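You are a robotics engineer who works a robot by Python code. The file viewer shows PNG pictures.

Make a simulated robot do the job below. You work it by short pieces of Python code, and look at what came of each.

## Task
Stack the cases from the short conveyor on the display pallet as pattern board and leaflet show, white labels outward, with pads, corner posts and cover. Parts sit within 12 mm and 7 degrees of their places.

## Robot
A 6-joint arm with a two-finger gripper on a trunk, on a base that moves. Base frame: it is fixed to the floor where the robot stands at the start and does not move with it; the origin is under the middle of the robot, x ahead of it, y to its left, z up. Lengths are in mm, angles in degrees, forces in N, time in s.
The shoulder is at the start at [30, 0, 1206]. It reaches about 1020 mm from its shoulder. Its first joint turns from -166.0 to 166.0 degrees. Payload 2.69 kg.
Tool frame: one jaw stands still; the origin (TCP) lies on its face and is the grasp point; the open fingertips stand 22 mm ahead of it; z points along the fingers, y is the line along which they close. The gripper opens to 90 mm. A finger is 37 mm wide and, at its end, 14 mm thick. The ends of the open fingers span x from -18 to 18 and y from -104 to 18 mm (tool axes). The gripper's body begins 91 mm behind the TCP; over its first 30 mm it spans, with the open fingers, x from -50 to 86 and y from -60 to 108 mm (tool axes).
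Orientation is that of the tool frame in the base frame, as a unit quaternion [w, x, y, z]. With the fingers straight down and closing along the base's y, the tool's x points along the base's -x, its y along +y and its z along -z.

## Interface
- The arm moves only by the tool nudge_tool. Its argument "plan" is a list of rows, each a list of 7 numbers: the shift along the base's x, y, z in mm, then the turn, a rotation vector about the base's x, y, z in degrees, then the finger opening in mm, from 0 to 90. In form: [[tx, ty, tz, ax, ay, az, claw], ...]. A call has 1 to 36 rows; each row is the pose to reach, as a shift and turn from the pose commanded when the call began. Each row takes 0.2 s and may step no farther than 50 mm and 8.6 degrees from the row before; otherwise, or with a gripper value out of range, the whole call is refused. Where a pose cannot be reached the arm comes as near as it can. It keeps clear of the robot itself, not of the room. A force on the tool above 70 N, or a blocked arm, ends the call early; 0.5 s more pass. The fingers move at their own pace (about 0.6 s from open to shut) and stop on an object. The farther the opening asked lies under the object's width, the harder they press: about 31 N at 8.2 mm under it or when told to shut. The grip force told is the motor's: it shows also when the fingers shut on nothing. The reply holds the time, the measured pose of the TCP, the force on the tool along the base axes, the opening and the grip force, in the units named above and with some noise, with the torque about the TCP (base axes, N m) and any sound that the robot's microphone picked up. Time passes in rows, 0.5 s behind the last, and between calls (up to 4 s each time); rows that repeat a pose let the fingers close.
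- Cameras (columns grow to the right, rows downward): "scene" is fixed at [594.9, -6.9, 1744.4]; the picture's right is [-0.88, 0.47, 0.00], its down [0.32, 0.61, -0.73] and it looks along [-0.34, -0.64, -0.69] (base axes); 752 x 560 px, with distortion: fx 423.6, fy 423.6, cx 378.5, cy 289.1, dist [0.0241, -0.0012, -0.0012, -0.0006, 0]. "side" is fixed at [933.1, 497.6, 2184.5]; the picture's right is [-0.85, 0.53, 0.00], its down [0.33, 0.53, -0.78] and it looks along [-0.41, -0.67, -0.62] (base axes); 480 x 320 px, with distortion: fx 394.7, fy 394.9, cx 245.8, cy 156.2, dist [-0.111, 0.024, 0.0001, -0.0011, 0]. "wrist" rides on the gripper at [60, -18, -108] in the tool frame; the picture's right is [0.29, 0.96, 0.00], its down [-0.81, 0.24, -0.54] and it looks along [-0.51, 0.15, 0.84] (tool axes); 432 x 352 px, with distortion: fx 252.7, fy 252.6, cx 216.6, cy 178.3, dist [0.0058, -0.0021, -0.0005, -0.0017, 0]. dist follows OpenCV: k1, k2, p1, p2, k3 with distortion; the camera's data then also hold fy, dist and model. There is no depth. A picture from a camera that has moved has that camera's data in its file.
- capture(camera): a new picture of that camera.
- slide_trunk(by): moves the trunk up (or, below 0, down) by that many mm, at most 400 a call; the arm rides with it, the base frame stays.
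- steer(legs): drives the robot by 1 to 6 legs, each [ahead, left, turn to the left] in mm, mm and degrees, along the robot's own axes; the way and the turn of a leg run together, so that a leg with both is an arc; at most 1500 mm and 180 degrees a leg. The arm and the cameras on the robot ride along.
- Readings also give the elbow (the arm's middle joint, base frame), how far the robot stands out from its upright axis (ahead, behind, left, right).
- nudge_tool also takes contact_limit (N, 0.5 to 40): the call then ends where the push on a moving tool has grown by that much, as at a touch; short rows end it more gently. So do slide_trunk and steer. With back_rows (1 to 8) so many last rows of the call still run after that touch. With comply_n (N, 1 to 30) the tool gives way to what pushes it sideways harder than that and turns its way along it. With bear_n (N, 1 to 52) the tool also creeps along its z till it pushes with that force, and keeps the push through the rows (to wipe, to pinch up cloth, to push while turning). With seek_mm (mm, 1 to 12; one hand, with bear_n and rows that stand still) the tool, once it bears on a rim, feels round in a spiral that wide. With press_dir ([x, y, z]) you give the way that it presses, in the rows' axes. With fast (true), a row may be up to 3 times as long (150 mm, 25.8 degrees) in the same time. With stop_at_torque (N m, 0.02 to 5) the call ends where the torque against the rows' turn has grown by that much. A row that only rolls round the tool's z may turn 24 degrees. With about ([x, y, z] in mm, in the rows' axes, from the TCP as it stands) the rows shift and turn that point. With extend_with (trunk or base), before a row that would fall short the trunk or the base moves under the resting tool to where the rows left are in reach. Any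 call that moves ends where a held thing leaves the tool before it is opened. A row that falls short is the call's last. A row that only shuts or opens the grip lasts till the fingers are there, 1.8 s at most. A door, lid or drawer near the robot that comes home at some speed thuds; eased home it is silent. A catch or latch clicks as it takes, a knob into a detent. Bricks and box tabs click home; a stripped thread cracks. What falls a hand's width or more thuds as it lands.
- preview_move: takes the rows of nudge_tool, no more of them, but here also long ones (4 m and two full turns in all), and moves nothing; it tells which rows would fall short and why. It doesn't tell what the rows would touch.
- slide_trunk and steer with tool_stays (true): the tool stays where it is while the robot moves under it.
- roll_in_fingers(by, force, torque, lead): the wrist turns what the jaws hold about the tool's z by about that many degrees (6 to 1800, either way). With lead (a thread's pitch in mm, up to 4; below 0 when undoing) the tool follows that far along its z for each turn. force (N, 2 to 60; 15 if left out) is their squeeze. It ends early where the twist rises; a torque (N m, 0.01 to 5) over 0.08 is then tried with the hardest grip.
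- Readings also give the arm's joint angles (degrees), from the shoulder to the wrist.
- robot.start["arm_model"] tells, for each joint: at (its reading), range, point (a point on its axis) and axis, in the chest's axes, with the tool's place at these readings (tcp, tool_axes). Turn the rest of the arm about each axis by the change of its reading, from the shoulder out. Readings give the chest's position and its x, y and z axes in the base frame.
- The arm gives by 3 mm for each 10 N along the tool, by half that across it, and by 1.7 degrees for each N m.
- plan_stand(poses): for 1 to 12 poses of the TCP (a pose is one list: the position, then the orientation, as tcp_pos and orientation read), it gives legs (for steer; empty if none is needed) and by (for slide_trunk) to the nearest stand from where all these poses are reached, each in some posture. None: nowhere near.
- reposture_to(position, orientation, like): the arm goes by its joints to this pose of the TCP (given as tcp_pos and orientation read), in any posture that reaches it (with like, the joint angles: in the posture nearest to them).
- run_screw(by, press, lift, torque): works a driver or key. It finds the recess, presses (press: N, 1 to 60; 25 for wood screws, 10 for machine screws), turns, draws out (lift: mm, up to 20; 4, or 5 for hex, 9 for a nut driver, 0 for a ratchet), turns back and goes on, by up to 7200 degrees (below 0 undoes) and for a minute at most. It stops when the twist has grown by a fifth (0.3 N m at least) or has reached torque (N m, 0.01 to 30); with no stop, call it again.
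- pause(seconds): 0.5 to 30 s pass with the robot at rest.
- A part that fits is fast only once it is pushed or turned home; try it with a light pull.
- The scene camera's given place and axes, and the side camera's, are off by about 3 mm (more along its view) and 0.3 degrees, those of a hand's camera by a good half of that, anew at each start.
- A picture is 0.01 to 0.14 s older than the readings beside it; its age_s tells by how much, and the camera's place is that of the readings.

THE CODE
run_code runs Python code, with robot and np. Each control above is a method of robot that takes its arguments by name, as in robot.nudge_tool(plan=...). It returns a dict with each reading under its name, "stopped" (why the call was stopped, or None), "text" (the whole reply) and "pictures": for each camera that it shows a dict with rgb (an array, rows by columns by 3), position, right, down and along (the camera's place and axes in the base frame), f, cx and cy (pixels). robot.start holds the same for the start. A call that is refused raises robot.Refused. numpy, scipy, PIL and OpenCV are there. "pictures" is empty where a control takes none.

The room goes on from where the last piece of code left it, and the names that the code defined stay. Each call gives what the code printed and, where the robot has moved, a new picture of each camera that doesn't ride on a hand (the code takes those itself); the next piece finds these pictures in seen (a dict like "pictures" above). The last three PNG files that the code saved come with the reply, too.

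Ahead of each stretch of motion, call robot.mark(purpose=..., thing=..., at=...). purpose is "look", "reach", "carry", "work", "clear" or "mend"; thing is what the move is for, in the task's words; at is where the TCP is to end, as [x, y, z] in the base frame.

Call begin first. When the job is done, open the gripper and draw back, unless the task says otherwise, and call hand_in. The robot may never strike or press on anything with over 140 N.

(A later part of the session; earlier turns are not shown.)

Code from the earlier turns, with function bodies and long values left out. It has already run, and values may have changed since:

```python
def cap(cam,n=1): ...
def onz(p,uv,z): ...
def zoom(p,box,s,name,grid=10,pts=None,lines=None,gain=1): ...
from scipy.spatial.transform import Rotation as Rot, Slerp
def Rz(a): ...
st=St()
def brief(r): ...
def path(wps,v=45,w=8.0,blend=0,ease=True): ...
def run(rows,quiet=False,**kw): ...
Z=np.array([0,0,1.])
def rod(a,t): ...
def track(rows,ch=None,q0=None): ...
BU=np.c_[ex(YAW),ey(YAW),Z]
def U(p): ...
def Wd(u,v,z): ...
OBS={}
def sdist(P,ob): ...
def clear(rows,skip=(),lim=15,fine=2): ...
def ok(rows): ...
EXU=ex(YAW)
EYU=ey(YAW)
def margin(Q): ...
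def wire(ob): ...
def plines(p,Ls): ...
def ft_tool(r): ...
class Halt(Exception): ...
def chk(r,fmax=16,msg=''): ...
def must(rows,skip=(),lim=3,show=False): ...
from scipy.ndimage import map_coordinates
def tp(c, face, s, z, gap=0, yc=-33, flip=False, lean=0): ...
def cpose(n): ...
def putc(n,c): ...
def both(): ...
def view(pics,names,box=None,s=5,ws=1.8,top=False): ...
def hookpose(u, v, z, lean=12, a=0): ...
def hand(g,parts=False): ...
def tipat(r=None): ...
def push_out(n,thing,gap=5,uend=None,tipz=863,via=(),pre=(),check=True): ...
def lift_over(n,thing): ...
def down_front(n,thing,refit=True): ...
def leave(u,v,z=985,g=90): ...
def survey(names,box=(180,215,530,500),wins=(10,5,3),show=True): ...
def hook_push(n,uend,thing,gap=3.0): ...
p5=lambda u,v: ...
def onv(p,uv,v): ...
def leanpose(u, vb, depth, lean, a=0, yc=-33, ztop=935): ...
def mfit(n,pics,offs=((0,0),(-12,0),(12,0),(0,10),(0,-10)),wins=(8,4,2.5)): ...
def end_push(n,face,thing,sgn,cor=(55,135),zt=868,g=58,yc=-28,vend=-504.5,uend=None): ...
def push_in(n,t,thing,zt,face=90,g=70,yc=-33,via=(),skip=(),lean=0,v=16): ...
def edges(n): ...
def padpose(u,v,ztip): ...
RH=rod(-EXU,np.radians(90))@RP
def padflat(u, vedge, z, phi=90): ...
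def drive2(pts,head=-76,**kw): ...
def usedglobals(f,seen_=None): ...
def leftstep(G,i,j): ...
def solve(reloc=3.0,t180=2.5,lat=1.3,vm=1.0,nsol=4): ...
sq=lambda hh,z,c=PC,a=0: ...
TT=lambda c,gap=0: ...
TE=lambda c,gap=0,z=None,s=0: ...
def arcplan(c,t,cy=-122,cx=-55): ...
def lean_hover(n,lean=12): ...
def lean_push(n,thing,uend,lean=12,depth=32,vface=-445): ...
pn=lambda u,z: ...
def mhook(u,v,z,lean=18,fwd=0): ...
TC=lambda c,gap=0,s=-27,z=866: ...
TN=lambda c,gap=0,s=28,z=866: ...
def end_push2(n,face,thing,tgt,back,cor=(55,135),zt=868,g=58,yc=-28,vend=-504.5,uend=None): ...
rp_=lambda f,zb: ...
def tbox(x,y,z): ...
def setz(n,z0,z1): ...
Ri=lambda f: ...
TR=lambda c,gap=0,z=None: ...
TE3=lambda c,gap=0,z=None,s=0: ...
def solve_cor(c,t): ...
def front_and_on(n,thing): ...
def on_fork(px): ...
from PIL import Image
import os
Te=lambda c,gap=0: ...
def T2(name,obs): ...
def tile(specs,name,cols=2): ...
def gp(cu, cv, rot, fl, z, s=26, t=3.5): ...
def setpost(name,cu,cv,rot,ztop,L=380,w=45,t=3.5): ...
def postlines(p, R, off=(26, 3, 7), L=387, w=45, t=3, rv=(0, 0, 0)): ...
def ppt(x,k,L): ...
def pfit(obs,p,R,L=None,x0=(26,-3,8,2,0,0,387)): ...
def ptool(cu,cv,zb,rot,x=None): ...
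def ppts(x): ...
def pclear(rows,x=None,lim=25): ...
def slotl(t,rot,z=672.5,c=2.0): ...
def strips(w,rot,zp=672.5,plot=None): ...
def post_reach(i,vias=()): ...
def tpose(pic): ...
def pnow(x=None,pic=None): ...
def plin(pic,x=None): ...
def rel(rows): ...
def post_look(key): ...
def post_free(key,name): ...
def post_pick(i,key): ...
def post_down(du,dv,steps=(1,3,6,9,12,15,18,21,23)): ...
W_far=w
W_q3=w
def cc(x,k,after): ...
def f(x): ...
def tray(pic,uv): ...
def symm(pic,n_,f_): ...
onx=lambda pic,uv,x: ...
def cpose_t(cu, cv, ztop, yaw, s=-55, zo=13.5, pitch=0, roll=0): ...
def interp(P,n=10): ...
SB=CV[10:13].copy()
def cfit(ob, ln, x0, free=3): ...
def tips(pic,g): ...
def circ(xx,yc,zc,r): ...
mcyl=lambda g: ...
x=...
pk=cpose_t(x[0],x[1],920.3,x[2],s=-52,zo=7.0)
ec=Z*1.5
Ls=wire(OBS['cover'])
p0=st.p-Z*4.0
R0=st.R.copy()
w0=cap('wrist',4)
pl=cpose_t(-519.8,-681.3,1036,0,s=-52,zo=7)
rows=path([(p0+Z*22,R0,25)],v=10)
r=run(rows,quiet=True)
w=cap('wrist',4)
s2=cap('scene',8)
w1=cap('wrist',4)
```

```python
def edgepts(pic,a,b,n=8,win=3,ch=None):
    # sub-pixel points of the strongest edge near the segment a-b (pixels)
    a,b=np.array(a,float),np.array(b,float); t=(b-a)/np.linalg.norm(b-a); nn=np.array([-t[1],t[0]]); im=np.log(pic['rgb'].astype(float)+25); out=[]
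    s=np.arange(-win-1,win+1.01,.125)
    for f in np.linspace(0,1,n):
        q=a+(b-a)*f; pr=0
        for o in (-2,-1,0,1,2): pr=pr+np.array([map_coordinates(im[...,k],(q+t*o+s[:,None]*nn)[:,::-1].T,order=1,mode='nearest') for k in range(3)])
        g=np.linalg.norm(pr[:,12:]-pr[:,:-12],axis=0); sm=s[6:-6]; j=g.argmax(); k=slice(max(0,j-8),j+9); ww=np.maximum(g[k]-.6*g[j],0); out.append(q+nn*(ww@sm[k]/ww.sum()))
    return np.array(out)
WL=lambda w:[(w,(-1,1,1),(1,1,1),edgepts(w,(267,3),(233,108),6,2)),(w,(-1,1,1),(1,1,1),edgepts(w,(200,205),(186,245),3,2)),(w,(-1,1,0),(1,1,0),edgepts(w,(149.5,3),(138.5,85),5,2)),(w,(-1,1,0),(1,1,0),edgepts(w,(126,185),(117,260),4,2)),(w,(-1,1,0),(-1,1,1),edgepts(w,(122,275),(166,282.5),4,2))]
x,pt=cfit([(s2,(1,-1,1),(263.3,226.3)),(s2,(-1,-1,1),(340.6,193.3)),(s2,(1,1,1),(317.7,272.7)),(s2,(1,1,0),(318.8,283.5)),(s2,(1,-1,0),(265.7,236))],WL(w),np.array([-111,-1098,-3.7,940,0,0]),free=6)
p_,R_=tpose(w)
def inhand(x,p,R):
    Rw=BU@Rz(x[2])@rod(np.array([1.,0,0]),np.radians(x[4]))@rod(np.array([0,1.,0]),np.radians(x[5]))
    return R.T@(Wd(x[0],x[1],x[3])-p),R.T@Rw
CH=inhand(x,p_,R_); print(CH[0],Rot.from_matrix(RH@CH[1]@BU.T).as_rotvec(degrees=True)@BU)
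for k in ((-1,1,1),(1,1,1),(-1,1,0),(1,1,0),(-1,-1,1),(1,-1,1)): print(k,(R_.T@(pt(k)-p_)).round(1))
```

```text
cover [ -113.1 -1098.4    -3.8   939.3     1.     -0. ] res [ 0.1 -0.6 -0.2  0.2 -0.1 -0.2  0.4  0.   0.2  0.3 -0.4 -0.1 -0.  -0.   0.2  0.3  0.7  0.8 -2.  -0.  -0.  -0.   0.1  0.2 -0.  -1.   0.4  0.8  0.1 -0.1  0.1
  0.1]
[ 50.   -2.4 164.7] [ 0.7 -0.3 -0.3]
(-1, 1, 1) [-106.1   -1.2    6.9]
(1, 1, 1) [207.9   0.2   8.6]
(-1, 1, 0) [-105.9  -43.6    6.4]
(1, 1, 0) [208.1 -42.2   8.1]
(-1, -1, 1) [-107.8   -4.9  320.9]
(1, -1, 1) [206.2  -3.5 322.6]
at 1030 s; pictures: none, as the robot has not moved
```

```python
print('q2',U(onz(W_far,[(228.3,102.5),(301.5,122.5)],1021.5))[:,:2],'q3',U(onz(W_q3,[(223.8,91.3),(298.5,114),(201.5,163)],1021.5))[:,:2])
def ctool(cu,cv,zt,yaw=0,pitch=0,roll=0):
    Rw=BU@Rz(yaw)@rod(np.array([1.,0,0]),np.radians(pitch))@rod(np.array([0,1.,0]),np.radians(roll)); R=Rw@CH[1].T
    return Wd(cu,cv,zt)-R@CH[0],R,25
def cpts():
    t=np.linspace(-157,157,15); o=np.r_[np.c_[t,t*0+157],np.c_[t,t*0-157],np.c_[t*0+157,t],np.c_[t*0-157,t]]
    return np.vstack([np.c_[o,np.full(len(o),z)] for z in (0,-42.4)])@CH[1].T+CH[0]
def cvclear(rows,lim=40):
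    Pt=cpts(); res={}
    for i,(p,R,g) in enumerate(rows):
        P=U(p+Pt@R.T)
        for k,ob in OBS.items():
            d=sdist(P,ob).min()
            if d<lim and d<res.get(k,(1e9,))[0]: res[k]=(round(float(d),1),i)
    return res
del OBS['cover']; OBS['block']=(np.array([-108.,-1128.,887.5]),np.array([90.,79.,29.5]),0)
CC=np.array([-519.8,-681.5])
rows=path([ctool(-113,-1095,985,-3.8),ctool(-160,-850,1100,0),ctool(-300,-740,1104,0),ctool(CC[0]+25,CC[1],1102,0),ctool(*CC,1088,0)],v=30,w=5,blend=1.2)
print(len(rows),ok(rows),clear(rows,lim=25),cvclear(rows),margin(track(rows)))
```

```text
q2 [[-370.5 -831.2]
 [-415.6 -831.9]] q3 [[-671.1 -831. ]
 [-671.4 -785.8]
 [-624.8 -831.1]]
26 every row is in reach {('q1X', 'body'): (19.1, 15), ('q1Y', 'body'): (19.1, 15), ('13', 'M'): (10.3, 25), ('q1X', 'M'): (22.7, 17), ('q1Y', 'M'): (22.7, 17), ('21', 'M'): (7.5, 25)} {'block': (37.4, 1), '02': (24.2, 25), 'leaflet': (25.6, 12), 'q2X': (24.5, 25), '13': (18.6, 25), 'q2Y': (24.6, 25), '10': (17.6, 24), 'q1Y': (25.4, 25), '21': (18.9, 25), 'q1X': (24.4, 25), 'q0Y': (24.6, 25), 'q3X': (24.6, 25), 'q0X': (25.2, 25), 'q3Y': (24.7, 25)} (11, 4, 62, 0)
at 1030 s; pictures: scene, side
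```

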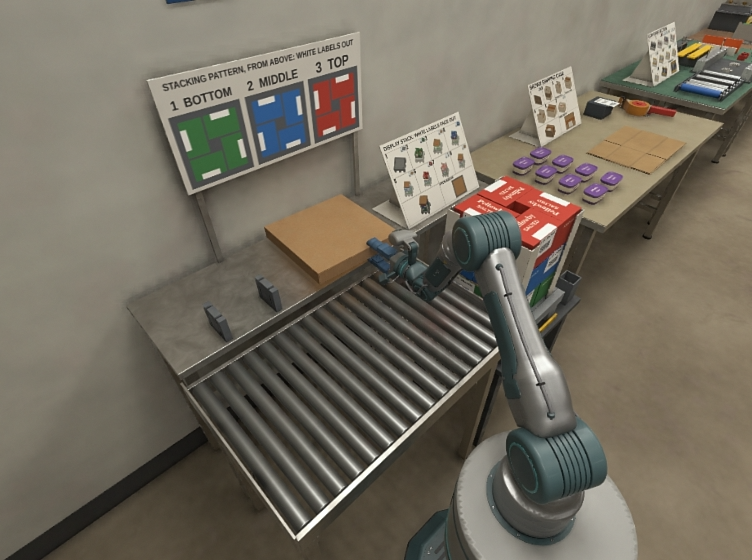

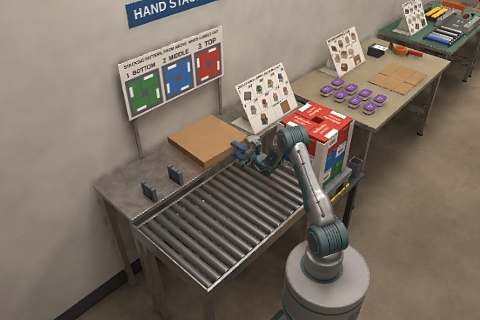

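```python
rows=path([ctool(-113,-1095,988,-3.8),ctool(-165,-810,1100,0),ctool(-270,-700,1108,0),ctool(CC[0]+30,CC[1]+2,1104,0),ctool(CC[0],CC[1]+1,1086,0)],v=30,w=5,blend=1.2)
pc=cvclear(rows); T=track(rows); print(len(rows),clear(rows,lim=25),pc,margin(T),np.abs(np.diff(T[:,:7],axis=0)).max(0).round(0))
must(rows,lim=4); assert min(v[0] for v in pc.values())>12
r=run(rows,quiet=True); brief(r); chk(r,5)
w=cap('wrist',5); s2=cap('scene',8); d2=cap('side',8); tips(w,r['opening'])
def cvl(pic):
    p,R=tpose(pic); c=lambda k:p+R@(CH[0]+CH[1]@np.array([k[0]*157,k[1]*157,0 if k[2] else -42.4])); sg=[(-1,-1),(-1,1),(1,1),(1,-1),(-1,-1)]
    return [np.array([c((*s,t)) for s in sg]) for t in (0,1)]+[np.array([c((*s,0)),c((*s,1))]) for s in sg[:4]]
setpost('q0',-668,-531.5,-90,1021.5,L=350,t=3); setpost('q1',-370.5,-530.5,-180,1021.5,L=350,t=3); setpost('q2',-370.5,-831.3,90,1021.5,L=350,t=3); setpost('q3',-671.1,-831,0,1021.5,L=350,t=3)
PL=lambda ks:[wire(OBS[k+f])[1] for k in ks for f in 'XY']
zoom(w,(0,0,432,352),3,'a.png',20,lines=plines(w,cvl(w)+PL(['q0'])),gain=1.3)
zoom(s2,(430,150,620,290),8,'b.png',10,gain=1.2)
```

```text
27 {('13', 'M'): (8.8, 26), ('21', 'M'): (6.0, 26)} {'block': (38.4, 1), '02': (23.3, 26), '13': (18.3, 26), 'q2X': (22.6, 26), 'q2Y': (22.4, 26), '10': (16.1, 25), '21': (18.2, 25), 'q0Y': (23.0, 26), 'q1X': (22.8, 26), 'q1Y': (23.6, 26), 'q3X': (22.4, 26), 'q0X': (23.3, 26), 'q3Y': (22.8, 26)} (11, 4, 62, 0) [4. 4. 0. 7. 4. 2. 3.]
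t 1035.4 tcp [-407.1, -655.3, 1085.1] F [0.0, 0.1, -1.4] M [0.11, 0.05, 0.0] open 40.5 31.0 J [81.3, 52.6, 0.0, 67.5, 93.8, 84.7, -30.6] stop None
  F tip [-572.7 -540.3 1082.6] M cyl [-572.9 -529.3 1030.3] pitch -0.5
at 1035 s; pictures: scene, side, a.png, b.png
```

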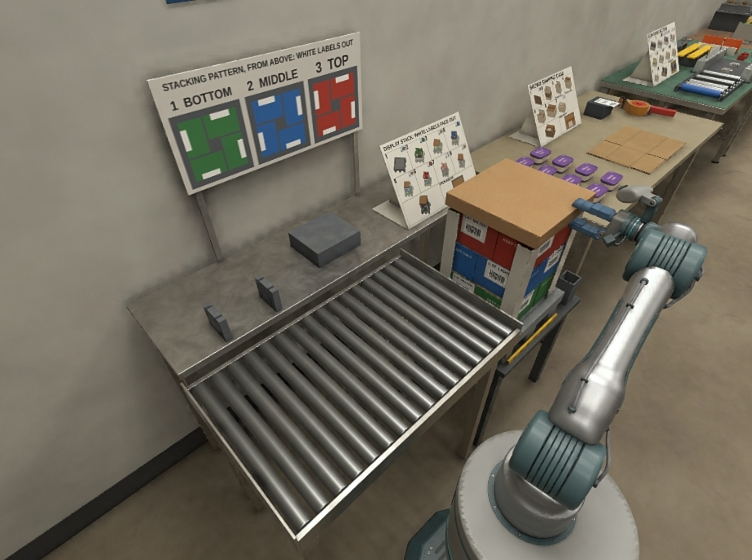

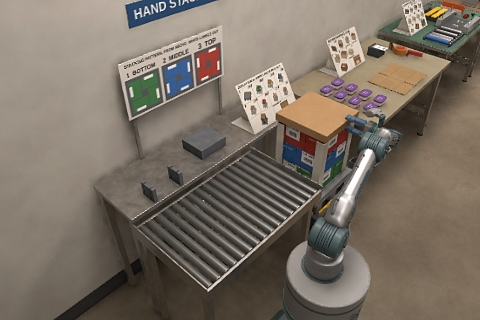

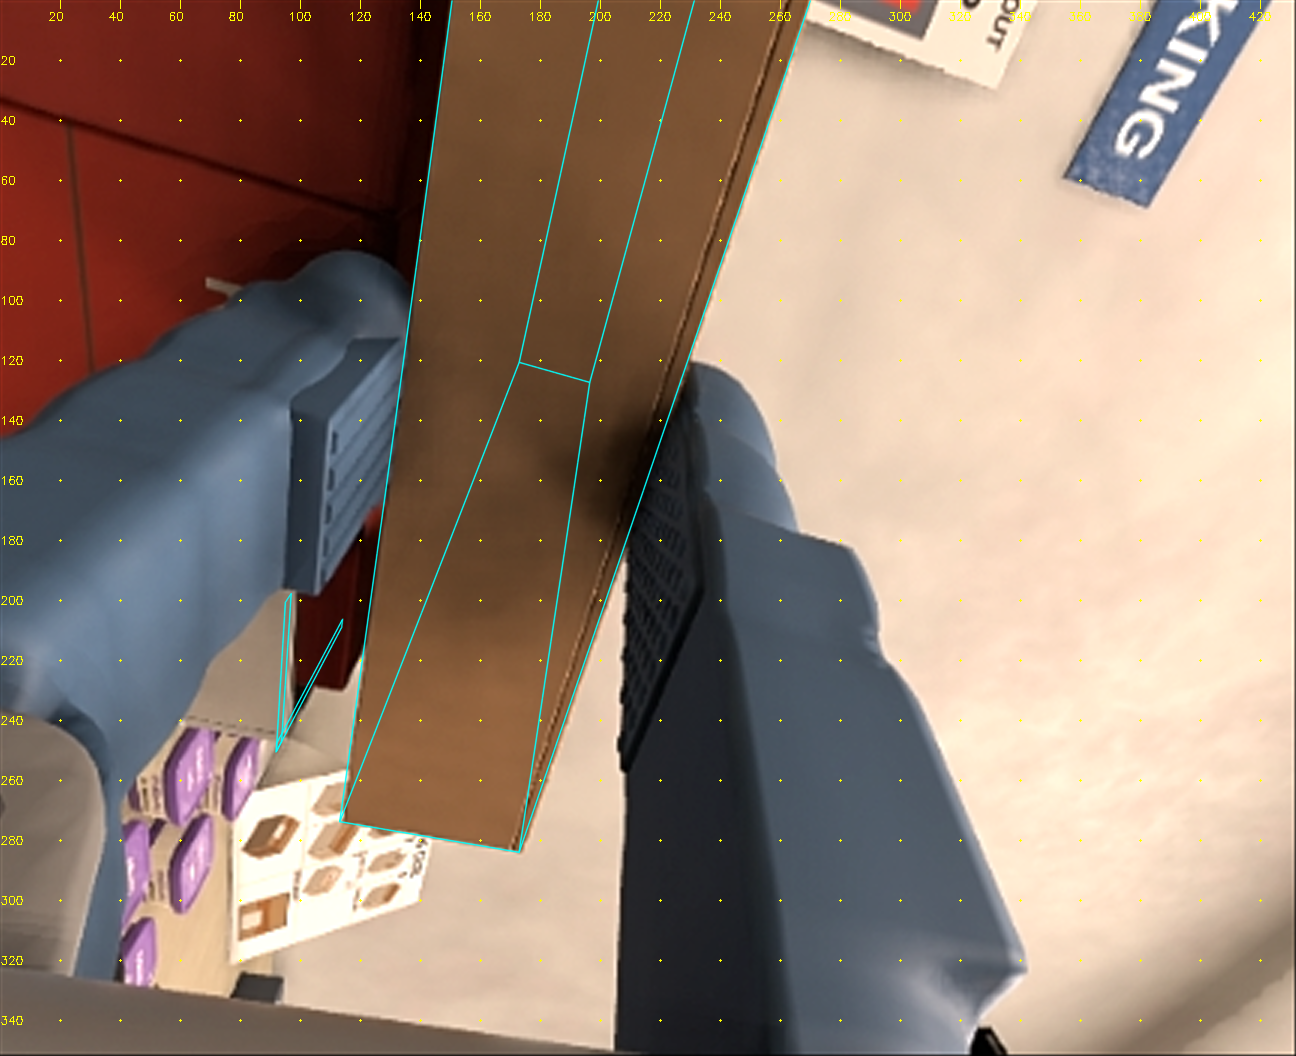

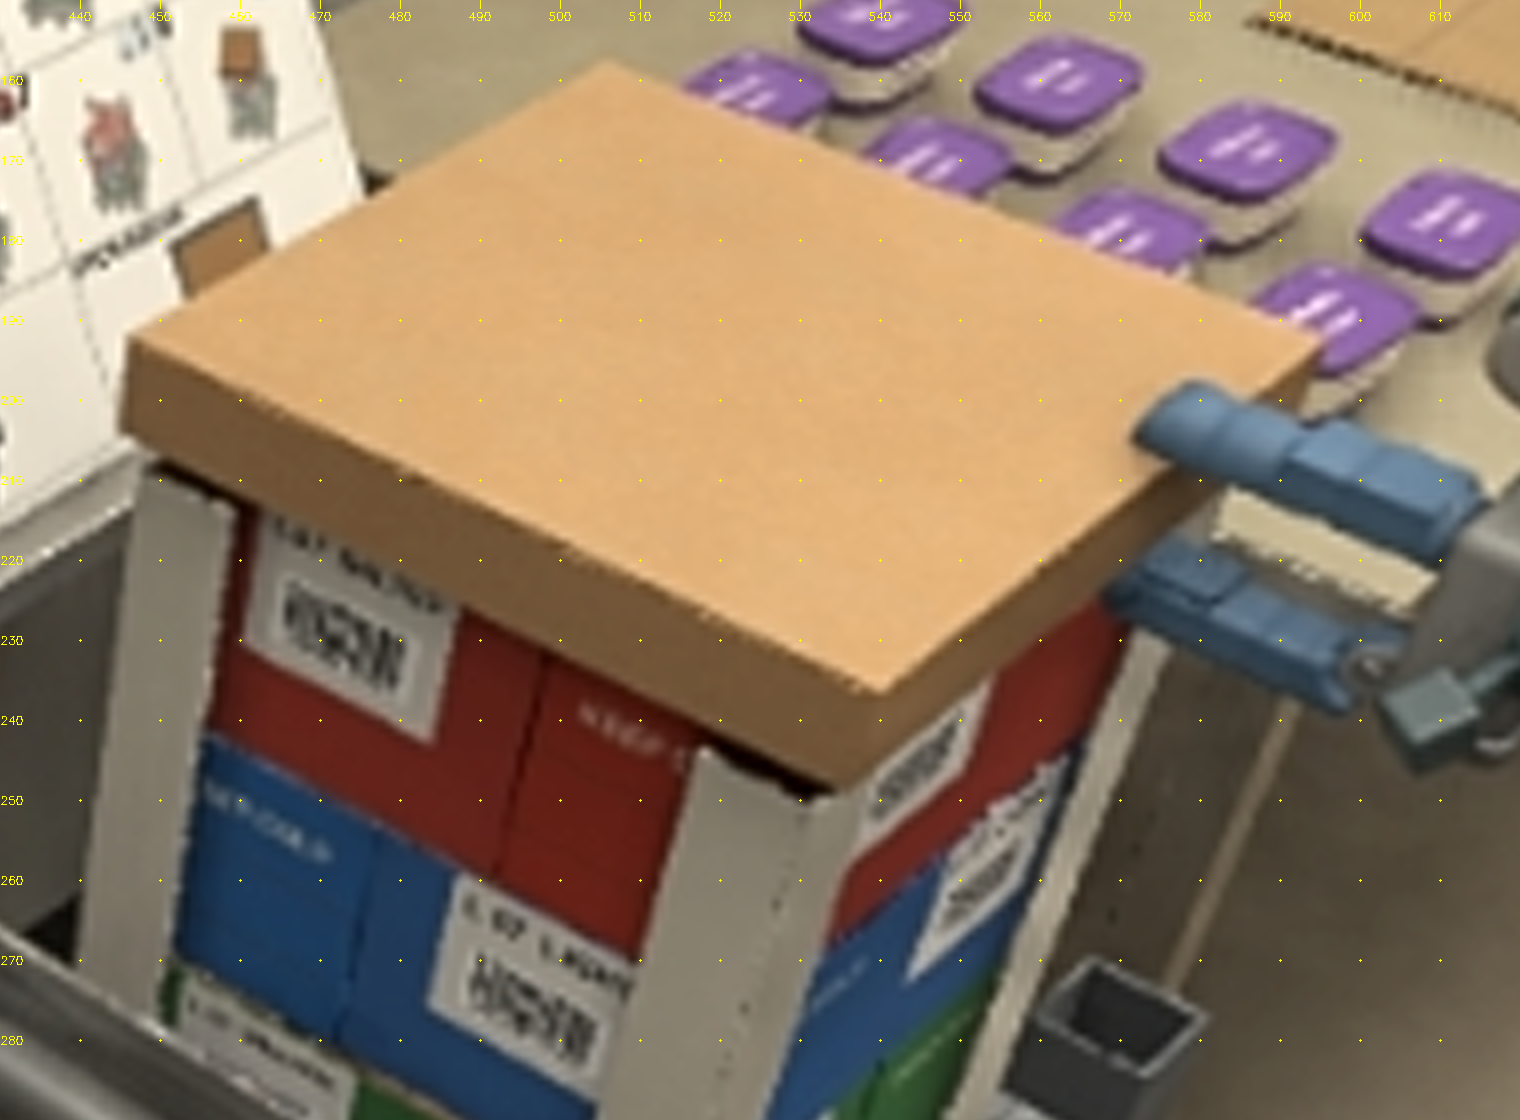

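```python
print(U(st.p), st.g, st.last['time'])
w=cap('wrist',6); s2=cap('scene',10); W_hov=w; S_hov=s2
p_,R_=tpose(w); print(U(p_))
sh=lambda Ls:[L+Wd(*SB) for L in Ls]
tile([(w,(50,190,140,290),8,2.0),(w,(50,190,140,290),8,2.0)],'a.png')
zoom(w,(50,190,140,290),8,'t.png',10,gain=2.0,lines=plines(w,cvl(w)+PL(['q0'])))
im=np.array(Image.open('a.png')); t_=np.array(Image.open('t.png')); im[:,720:]=t_; Image.fromarray(im).save('a.png'); os.remove('t.png')
zoom(s2,(430,150,620,290),8,'b.png',10,gain=1.2,lines=plines(s2,sh(cvl(w)+PL(['q0','q1','q2']))))
tile([(s2,(435,185,475,225),18,1.5),(s2,(510,228,550,268),18,1.5)],'c.png')
```

```text
[-570.7 -516.  1086.7] 25.0 1035.4
[-572.8 -516.8 1082.4]
at 1035 s; pictures: a.png, b.png, c.png
```

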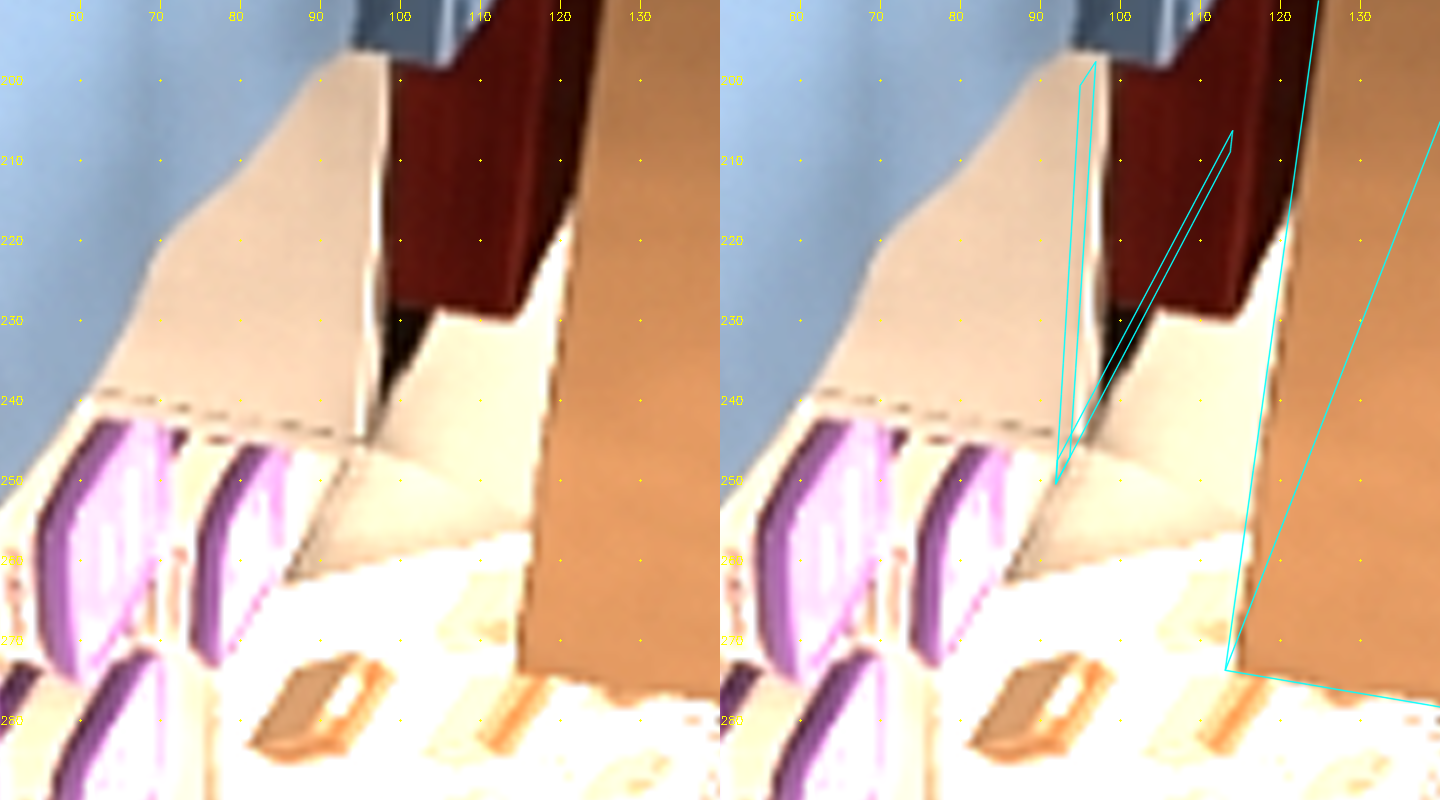

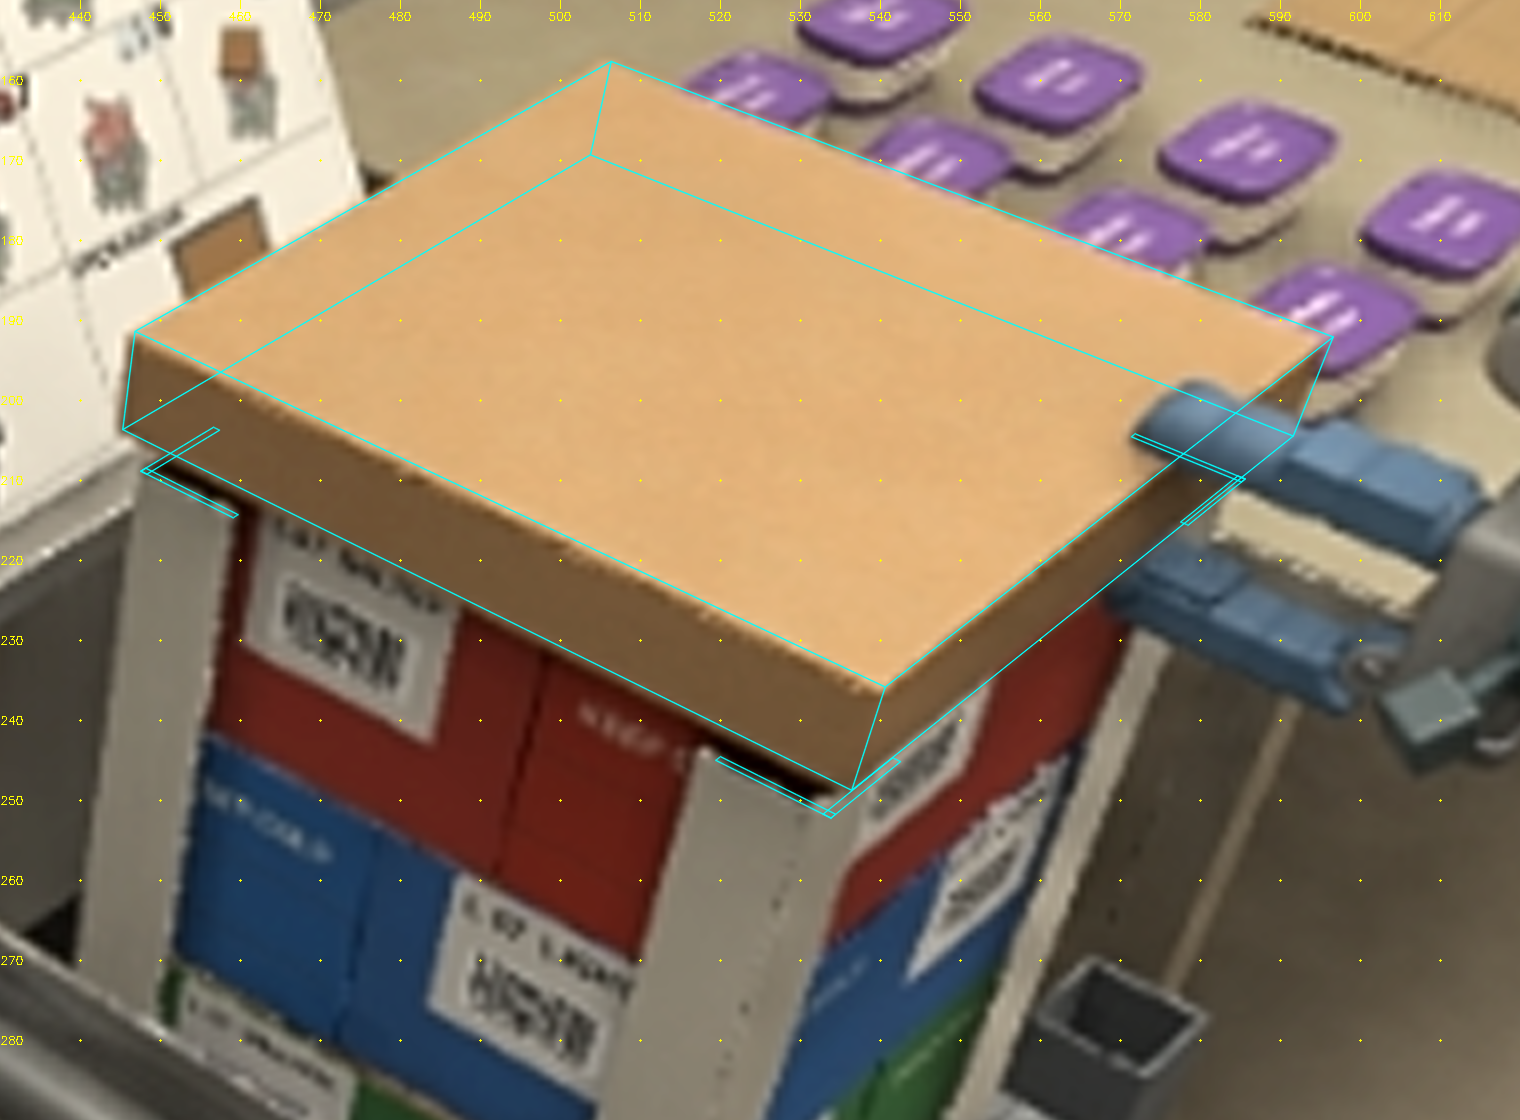

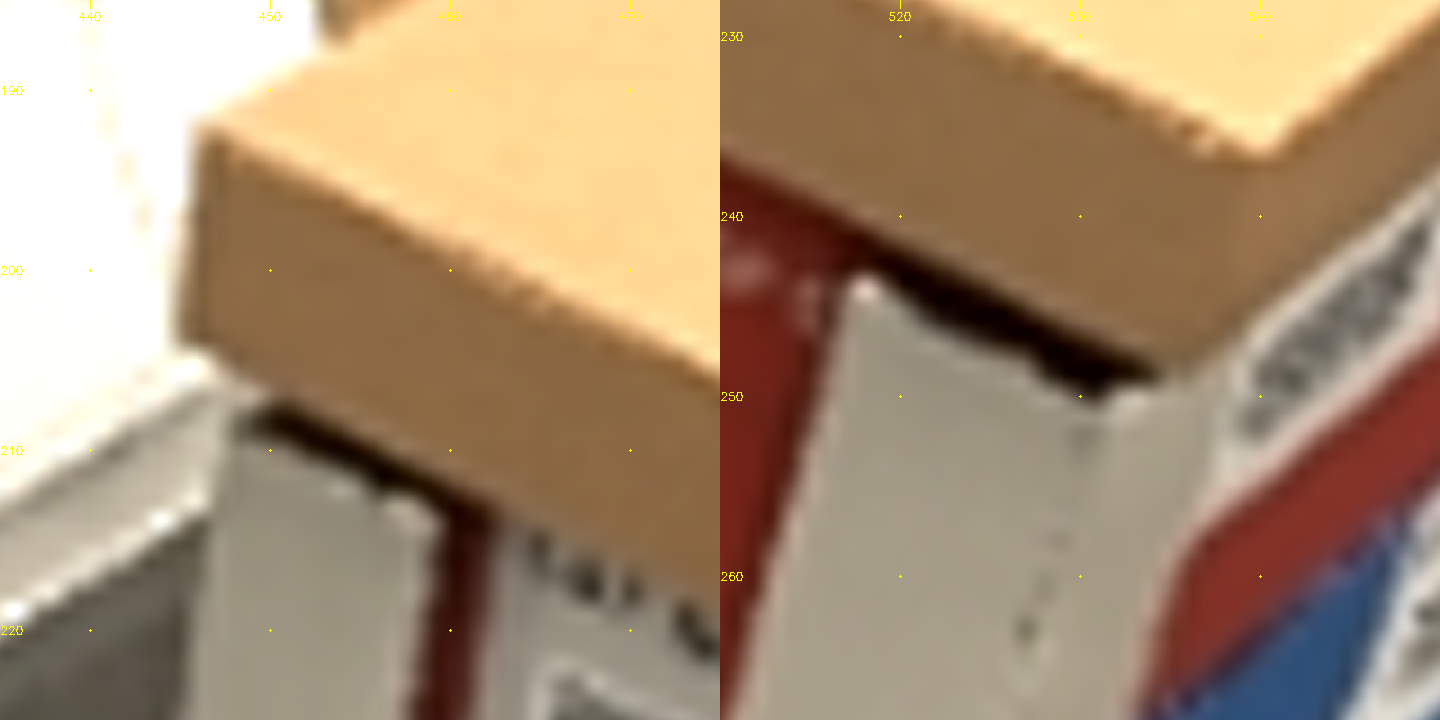

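```python
def cnow(pic):
    p,R=tpose(pic); c=U(p+R@CH[0]); rv=Rot.from_matrix(BU.T@R@CH[1]).as_rotvec(degrees=True); print('  cover centre',c,'pitch/roll/yaw',rv.round(2),'skirt z',[round(float((p+R@(CH[0]+CH[1]@np.array([a*157,b*157,-42.4])))[2]),1) for a,b in ((-1,1),(1,1),(1,-1),(-1,-1))]); return c,rv
c,rv=cnow(w); F0,M0=ft_tool(st.last)
print('scene: q1 corner',U(onz(s2,[(531.7,250.8)],1021.5)-Wd(*SB))[0],'q2 corner',U(onz(s2,[(447.7,208.7)],1021.5)-Wd(*SB))[0],'cover +u corners',U(onz(s2,[(445.9,191.8),(540,236.8)],c[2])-Wd(*SB))[:,:2])
print('wrist: q0 corner',U(onz(w,[(94.5,247.3)],1021.5))[0])
```

```text
cover centre [-522.2 -681.4 1081.5] pitch/roll/yaw [ 0.1 -0.1 -0.1] skirt z [1039.1, 1039.9, 1039.1, 1038.3]
scene: q1 corner [-372.4 -538.  1021.1] q2 corner [-372.  -831.8 1021.1] cover +u corners [[-362.1 -839.3]
 [-361.7 -524. ]]
wrist: q0 corner [-670.2 -536.2 1021.5]
at 1035 s; pictures: none, as the robot has not moved
```

```python
p0=st.p.copy(); R0=st.R.copy()
rows=[(p0+EYU*0.5-Z*d,R0,25) for d in (4,9,14,18,22,26)]
r=run(rows,quiet=True,contact_limit=2.5); brief(r); print(ft_tool(r)[1].round(2),'before',M0.round(2))
w=cap('wrist',5); s2=cap('scene',8); c,rv=cnow(w)
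zoom(w,(0,0,300,352),2.6,'a.png',20,lines=plines(w,cvl(w)),gain=1.5)
zoom(s2,(430,150,620,290),8,'b.png',10,gain=1.2,lines=plines(s2,sh(cvl(w)[:2])))
```

```text
t 1037.0 tcp [-406.8, -651.9, 1057.7] F [-0.1, -0.7, -0.7] M [0.1, 0.07, -0.01] open 40.5 30.7 J [81.4, 54.3, 0.0, 68.5, 94.0, 85.0, -33.3] stop None
[ 0.1 -0.  -0. ] before [ 0.1  0.  -0. ]
  cover centre [-519.6 -679.2 1055.4] pitch/roll/yaw [ 0.1 -0.2  0. ] skirt z [1012.7, 1013.8, 1013.3, 1012.2]
at 1037 s; pictures: scene, side, a.png, b.png
```

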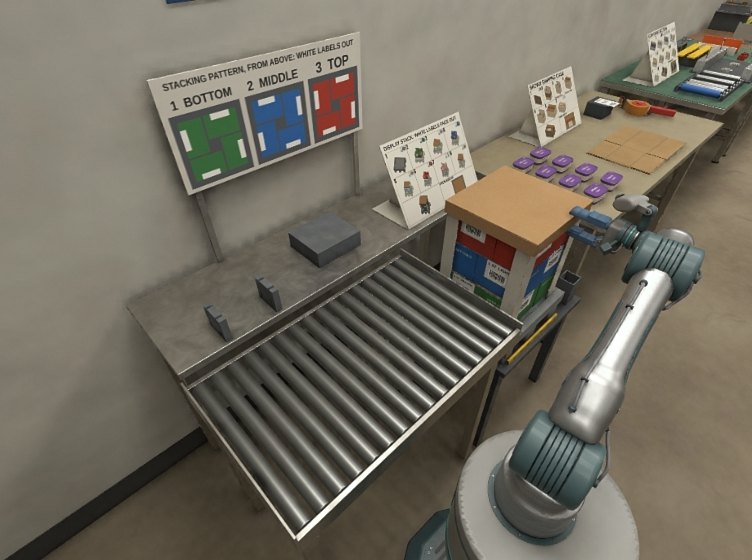

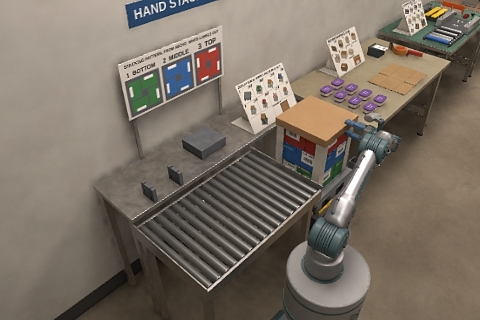

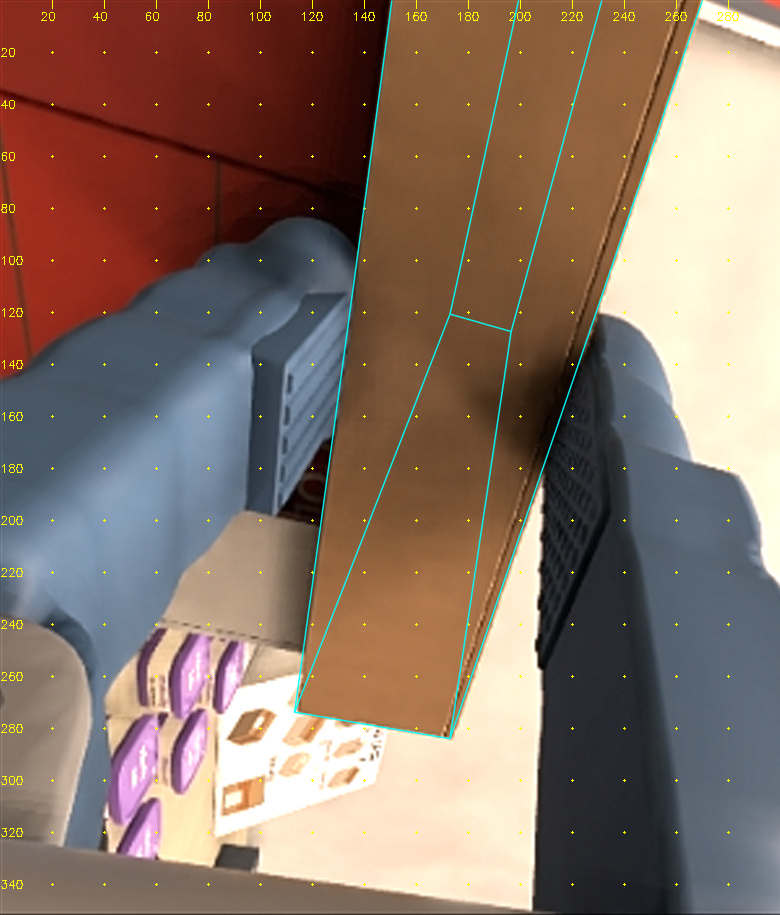

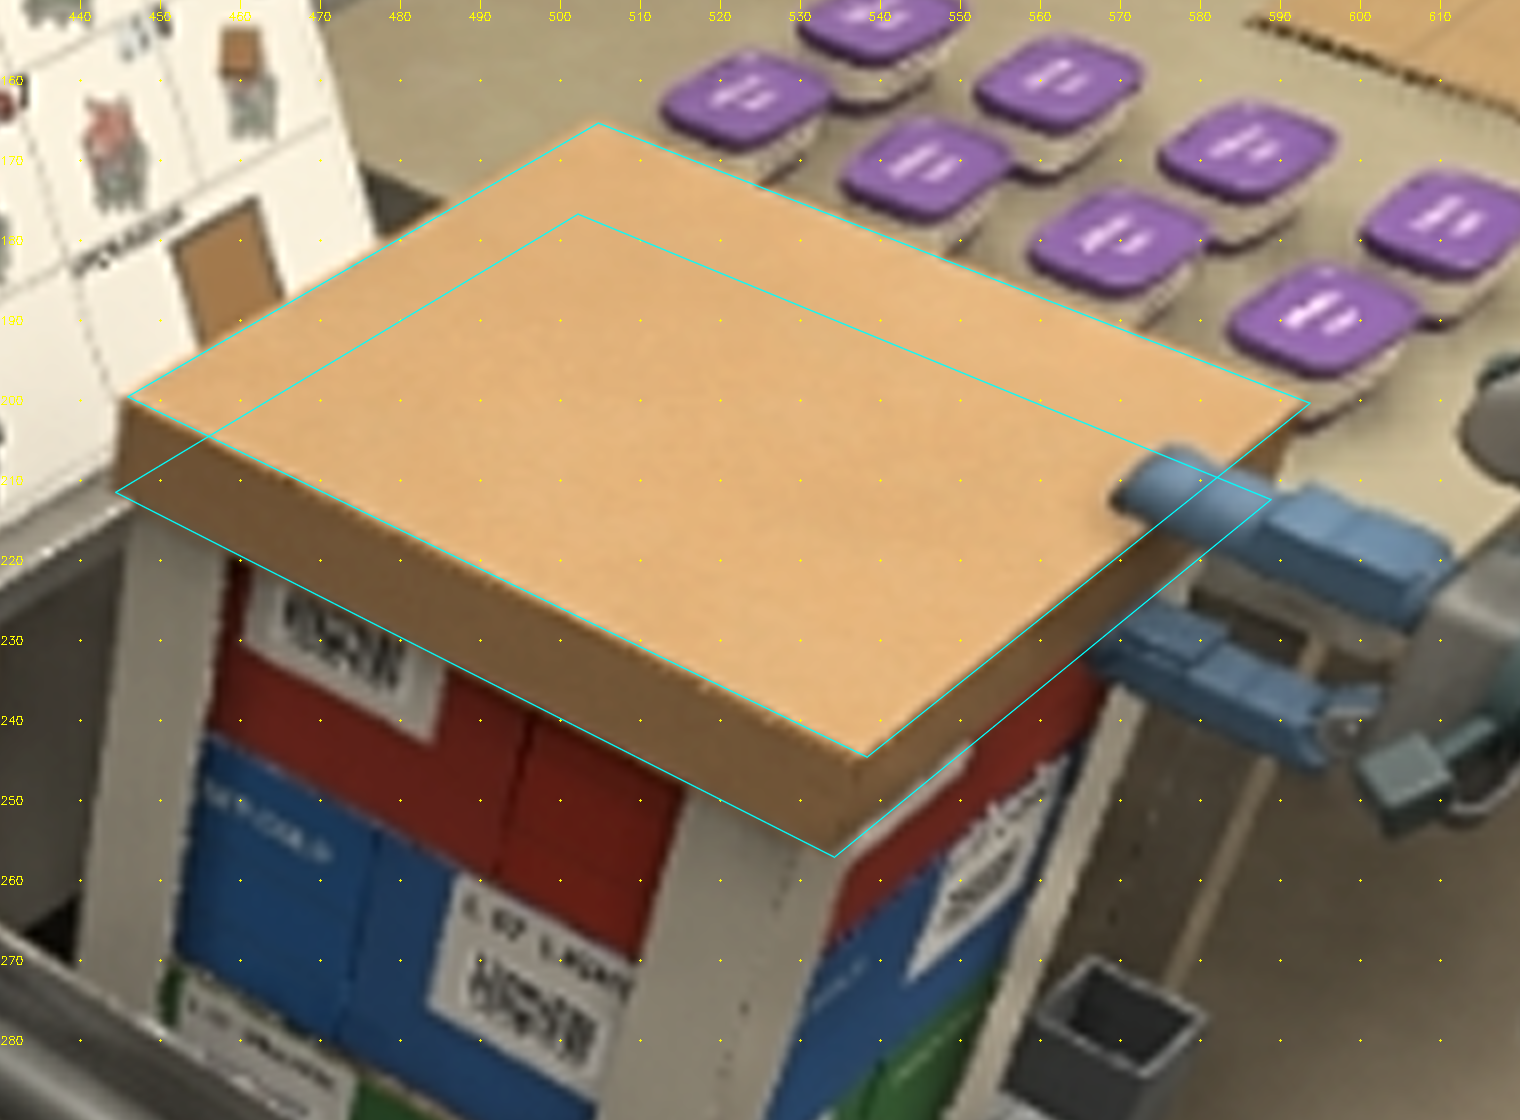

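```python
p0=st.p.copy()
rows=[(p0-EYU*min(1,d/10)*0.8-Z*d,R0,25) for d in (4,9,13,16,19,22,25)]
r=run(rows,quiet=True,contact_limit=2.5); brief(r); print(ft_tool(r)[1].round(2))
w=cap('wrist',5); s2=cap('scene',8); c,rv=cnow(w)
zoom(w,(0,0,300,352),2.6,'a.png',20,lines=plines(w,cvl(w)),gain=1.5)
zoom(s2,(430,150,620,290),8,'b.png',10,gain=1.2,lines=plines(s2,sh(cvl(w)[:2])))
```

```text
t 1039.2 tcp [-406.8, -654.7, 1037.1] F [0.2, -0.4, 0.3] M [0.08, 0.08, 0.0] open 40.5 31.0 J [81.3, 56.1, 0.0, 68.6, 94.3, 85.1, -35.2] stop stopped in row 7: the force on the tool changed by as much as was asked; the commanded pose now lies on the row's line, as far along as the tool got
[ 0.1  0.  -0.1]
  cover centre [-520.6 -681.2 1034.7] pitch/roll/yaw [-0.  -0.2 -0. ] skirt z [991.7, 992.8, 993.0, 991.8]
at 1039 s; pictures: scene, side, a.png, b.png
```

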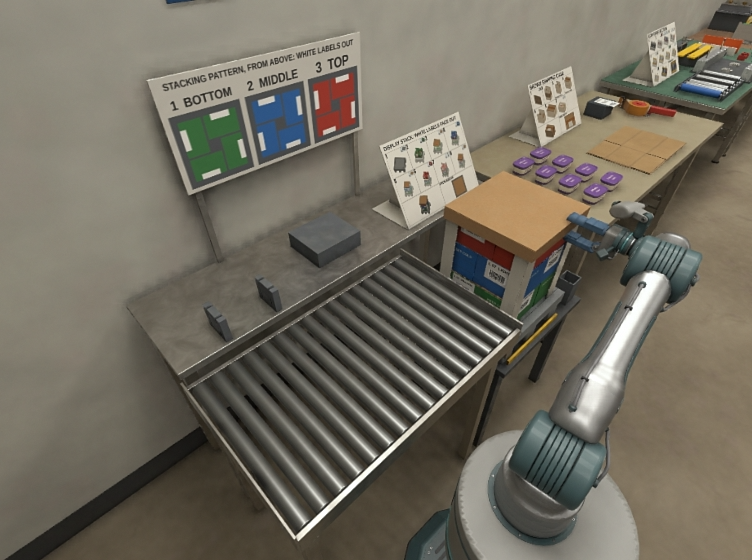

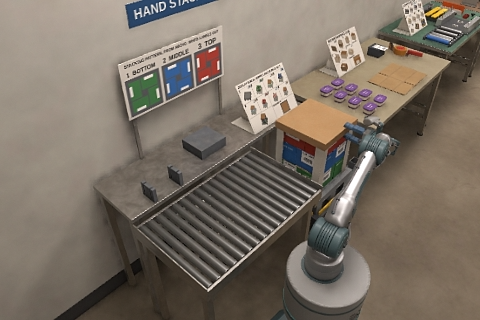

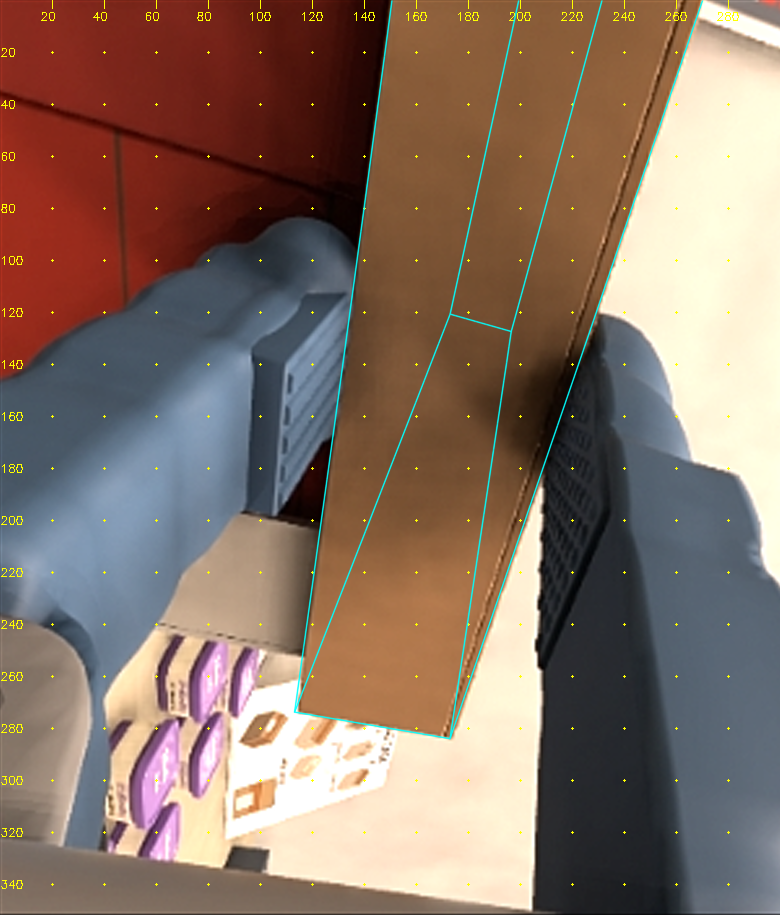

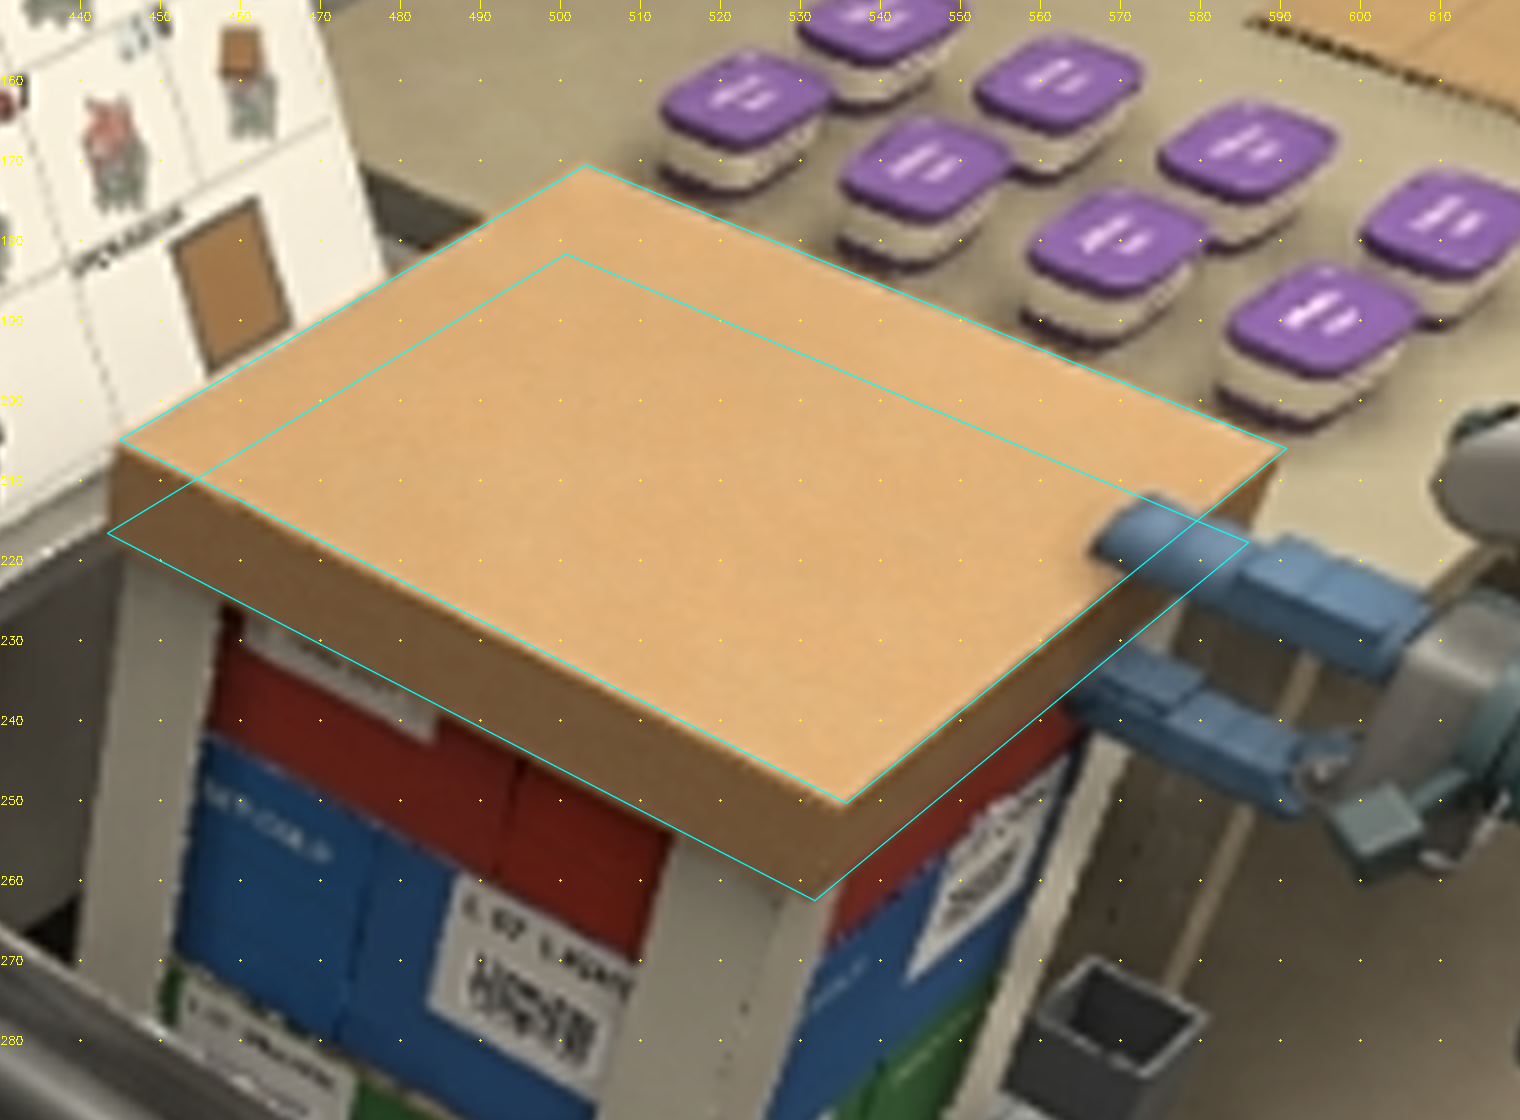

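```python
p0=st.p.copy(); pe=p0+EYU*150+EXU*30+Z*20
robot.mark(purpose='clear',thing='cover',at=list(map(float,pe)))
r=run([(p0+Z*1.0,R0,60)],quiet=True); brief(r)
assert r['opening']>52
rows=path([(p0+Z*8+EYU*2,R0,62),(p0+Z*10+EYU*40,R0,70),(pe,R0,90)],v=32,blend=0.25); print(ok(rows),margin(track(rows)),[U(x[0]-p0).round(1).tolist() for x in rows[:3]])
r=run(rows,quiet=True); brief(r); chk(r,4)
w=cap('wrist',5); s2=cap('scene',8); d2=cap('side',8)
zoom(w,(0,0,432,352),2.6,'a.png',0,gain=1.3)
zoom(s2,(420,150,630,350),6,'b.png',10,gain=1.2)
Image.fromarray(s2['rgb']).resize((1504,1120),Image.LANCZOS).save('c.png')
```

```text
t 1039.9 tcp [-406.4, -654.1, 1038.5] F [-0.7, -0.3, 0.4] M [0.0, -0.01, 0.04] open 60.4 0.0 J [81.3, 56.0, 0.0, 68.4, 94.3, 85.0, -34.9] stop None
every row is in reach (20, 5, 85, 0) [[0.0, 4.9, 6.8], [0.0, 30.0, 9.5], [5.2, 59.0, 11.7]]
t 1042.3 tcp [-421.0, -500.2, 1057.0] F [0.0, 0.6, -0.2] M [-0.02, -0.02, -0.02] open 88.8 0.0 J [94.1, 50.6, 0.0, 76.3, 86.6, 95.8, -37.3] stop None
at 1042 s; pictures: scene, side, a.png, b.png, c.png
```

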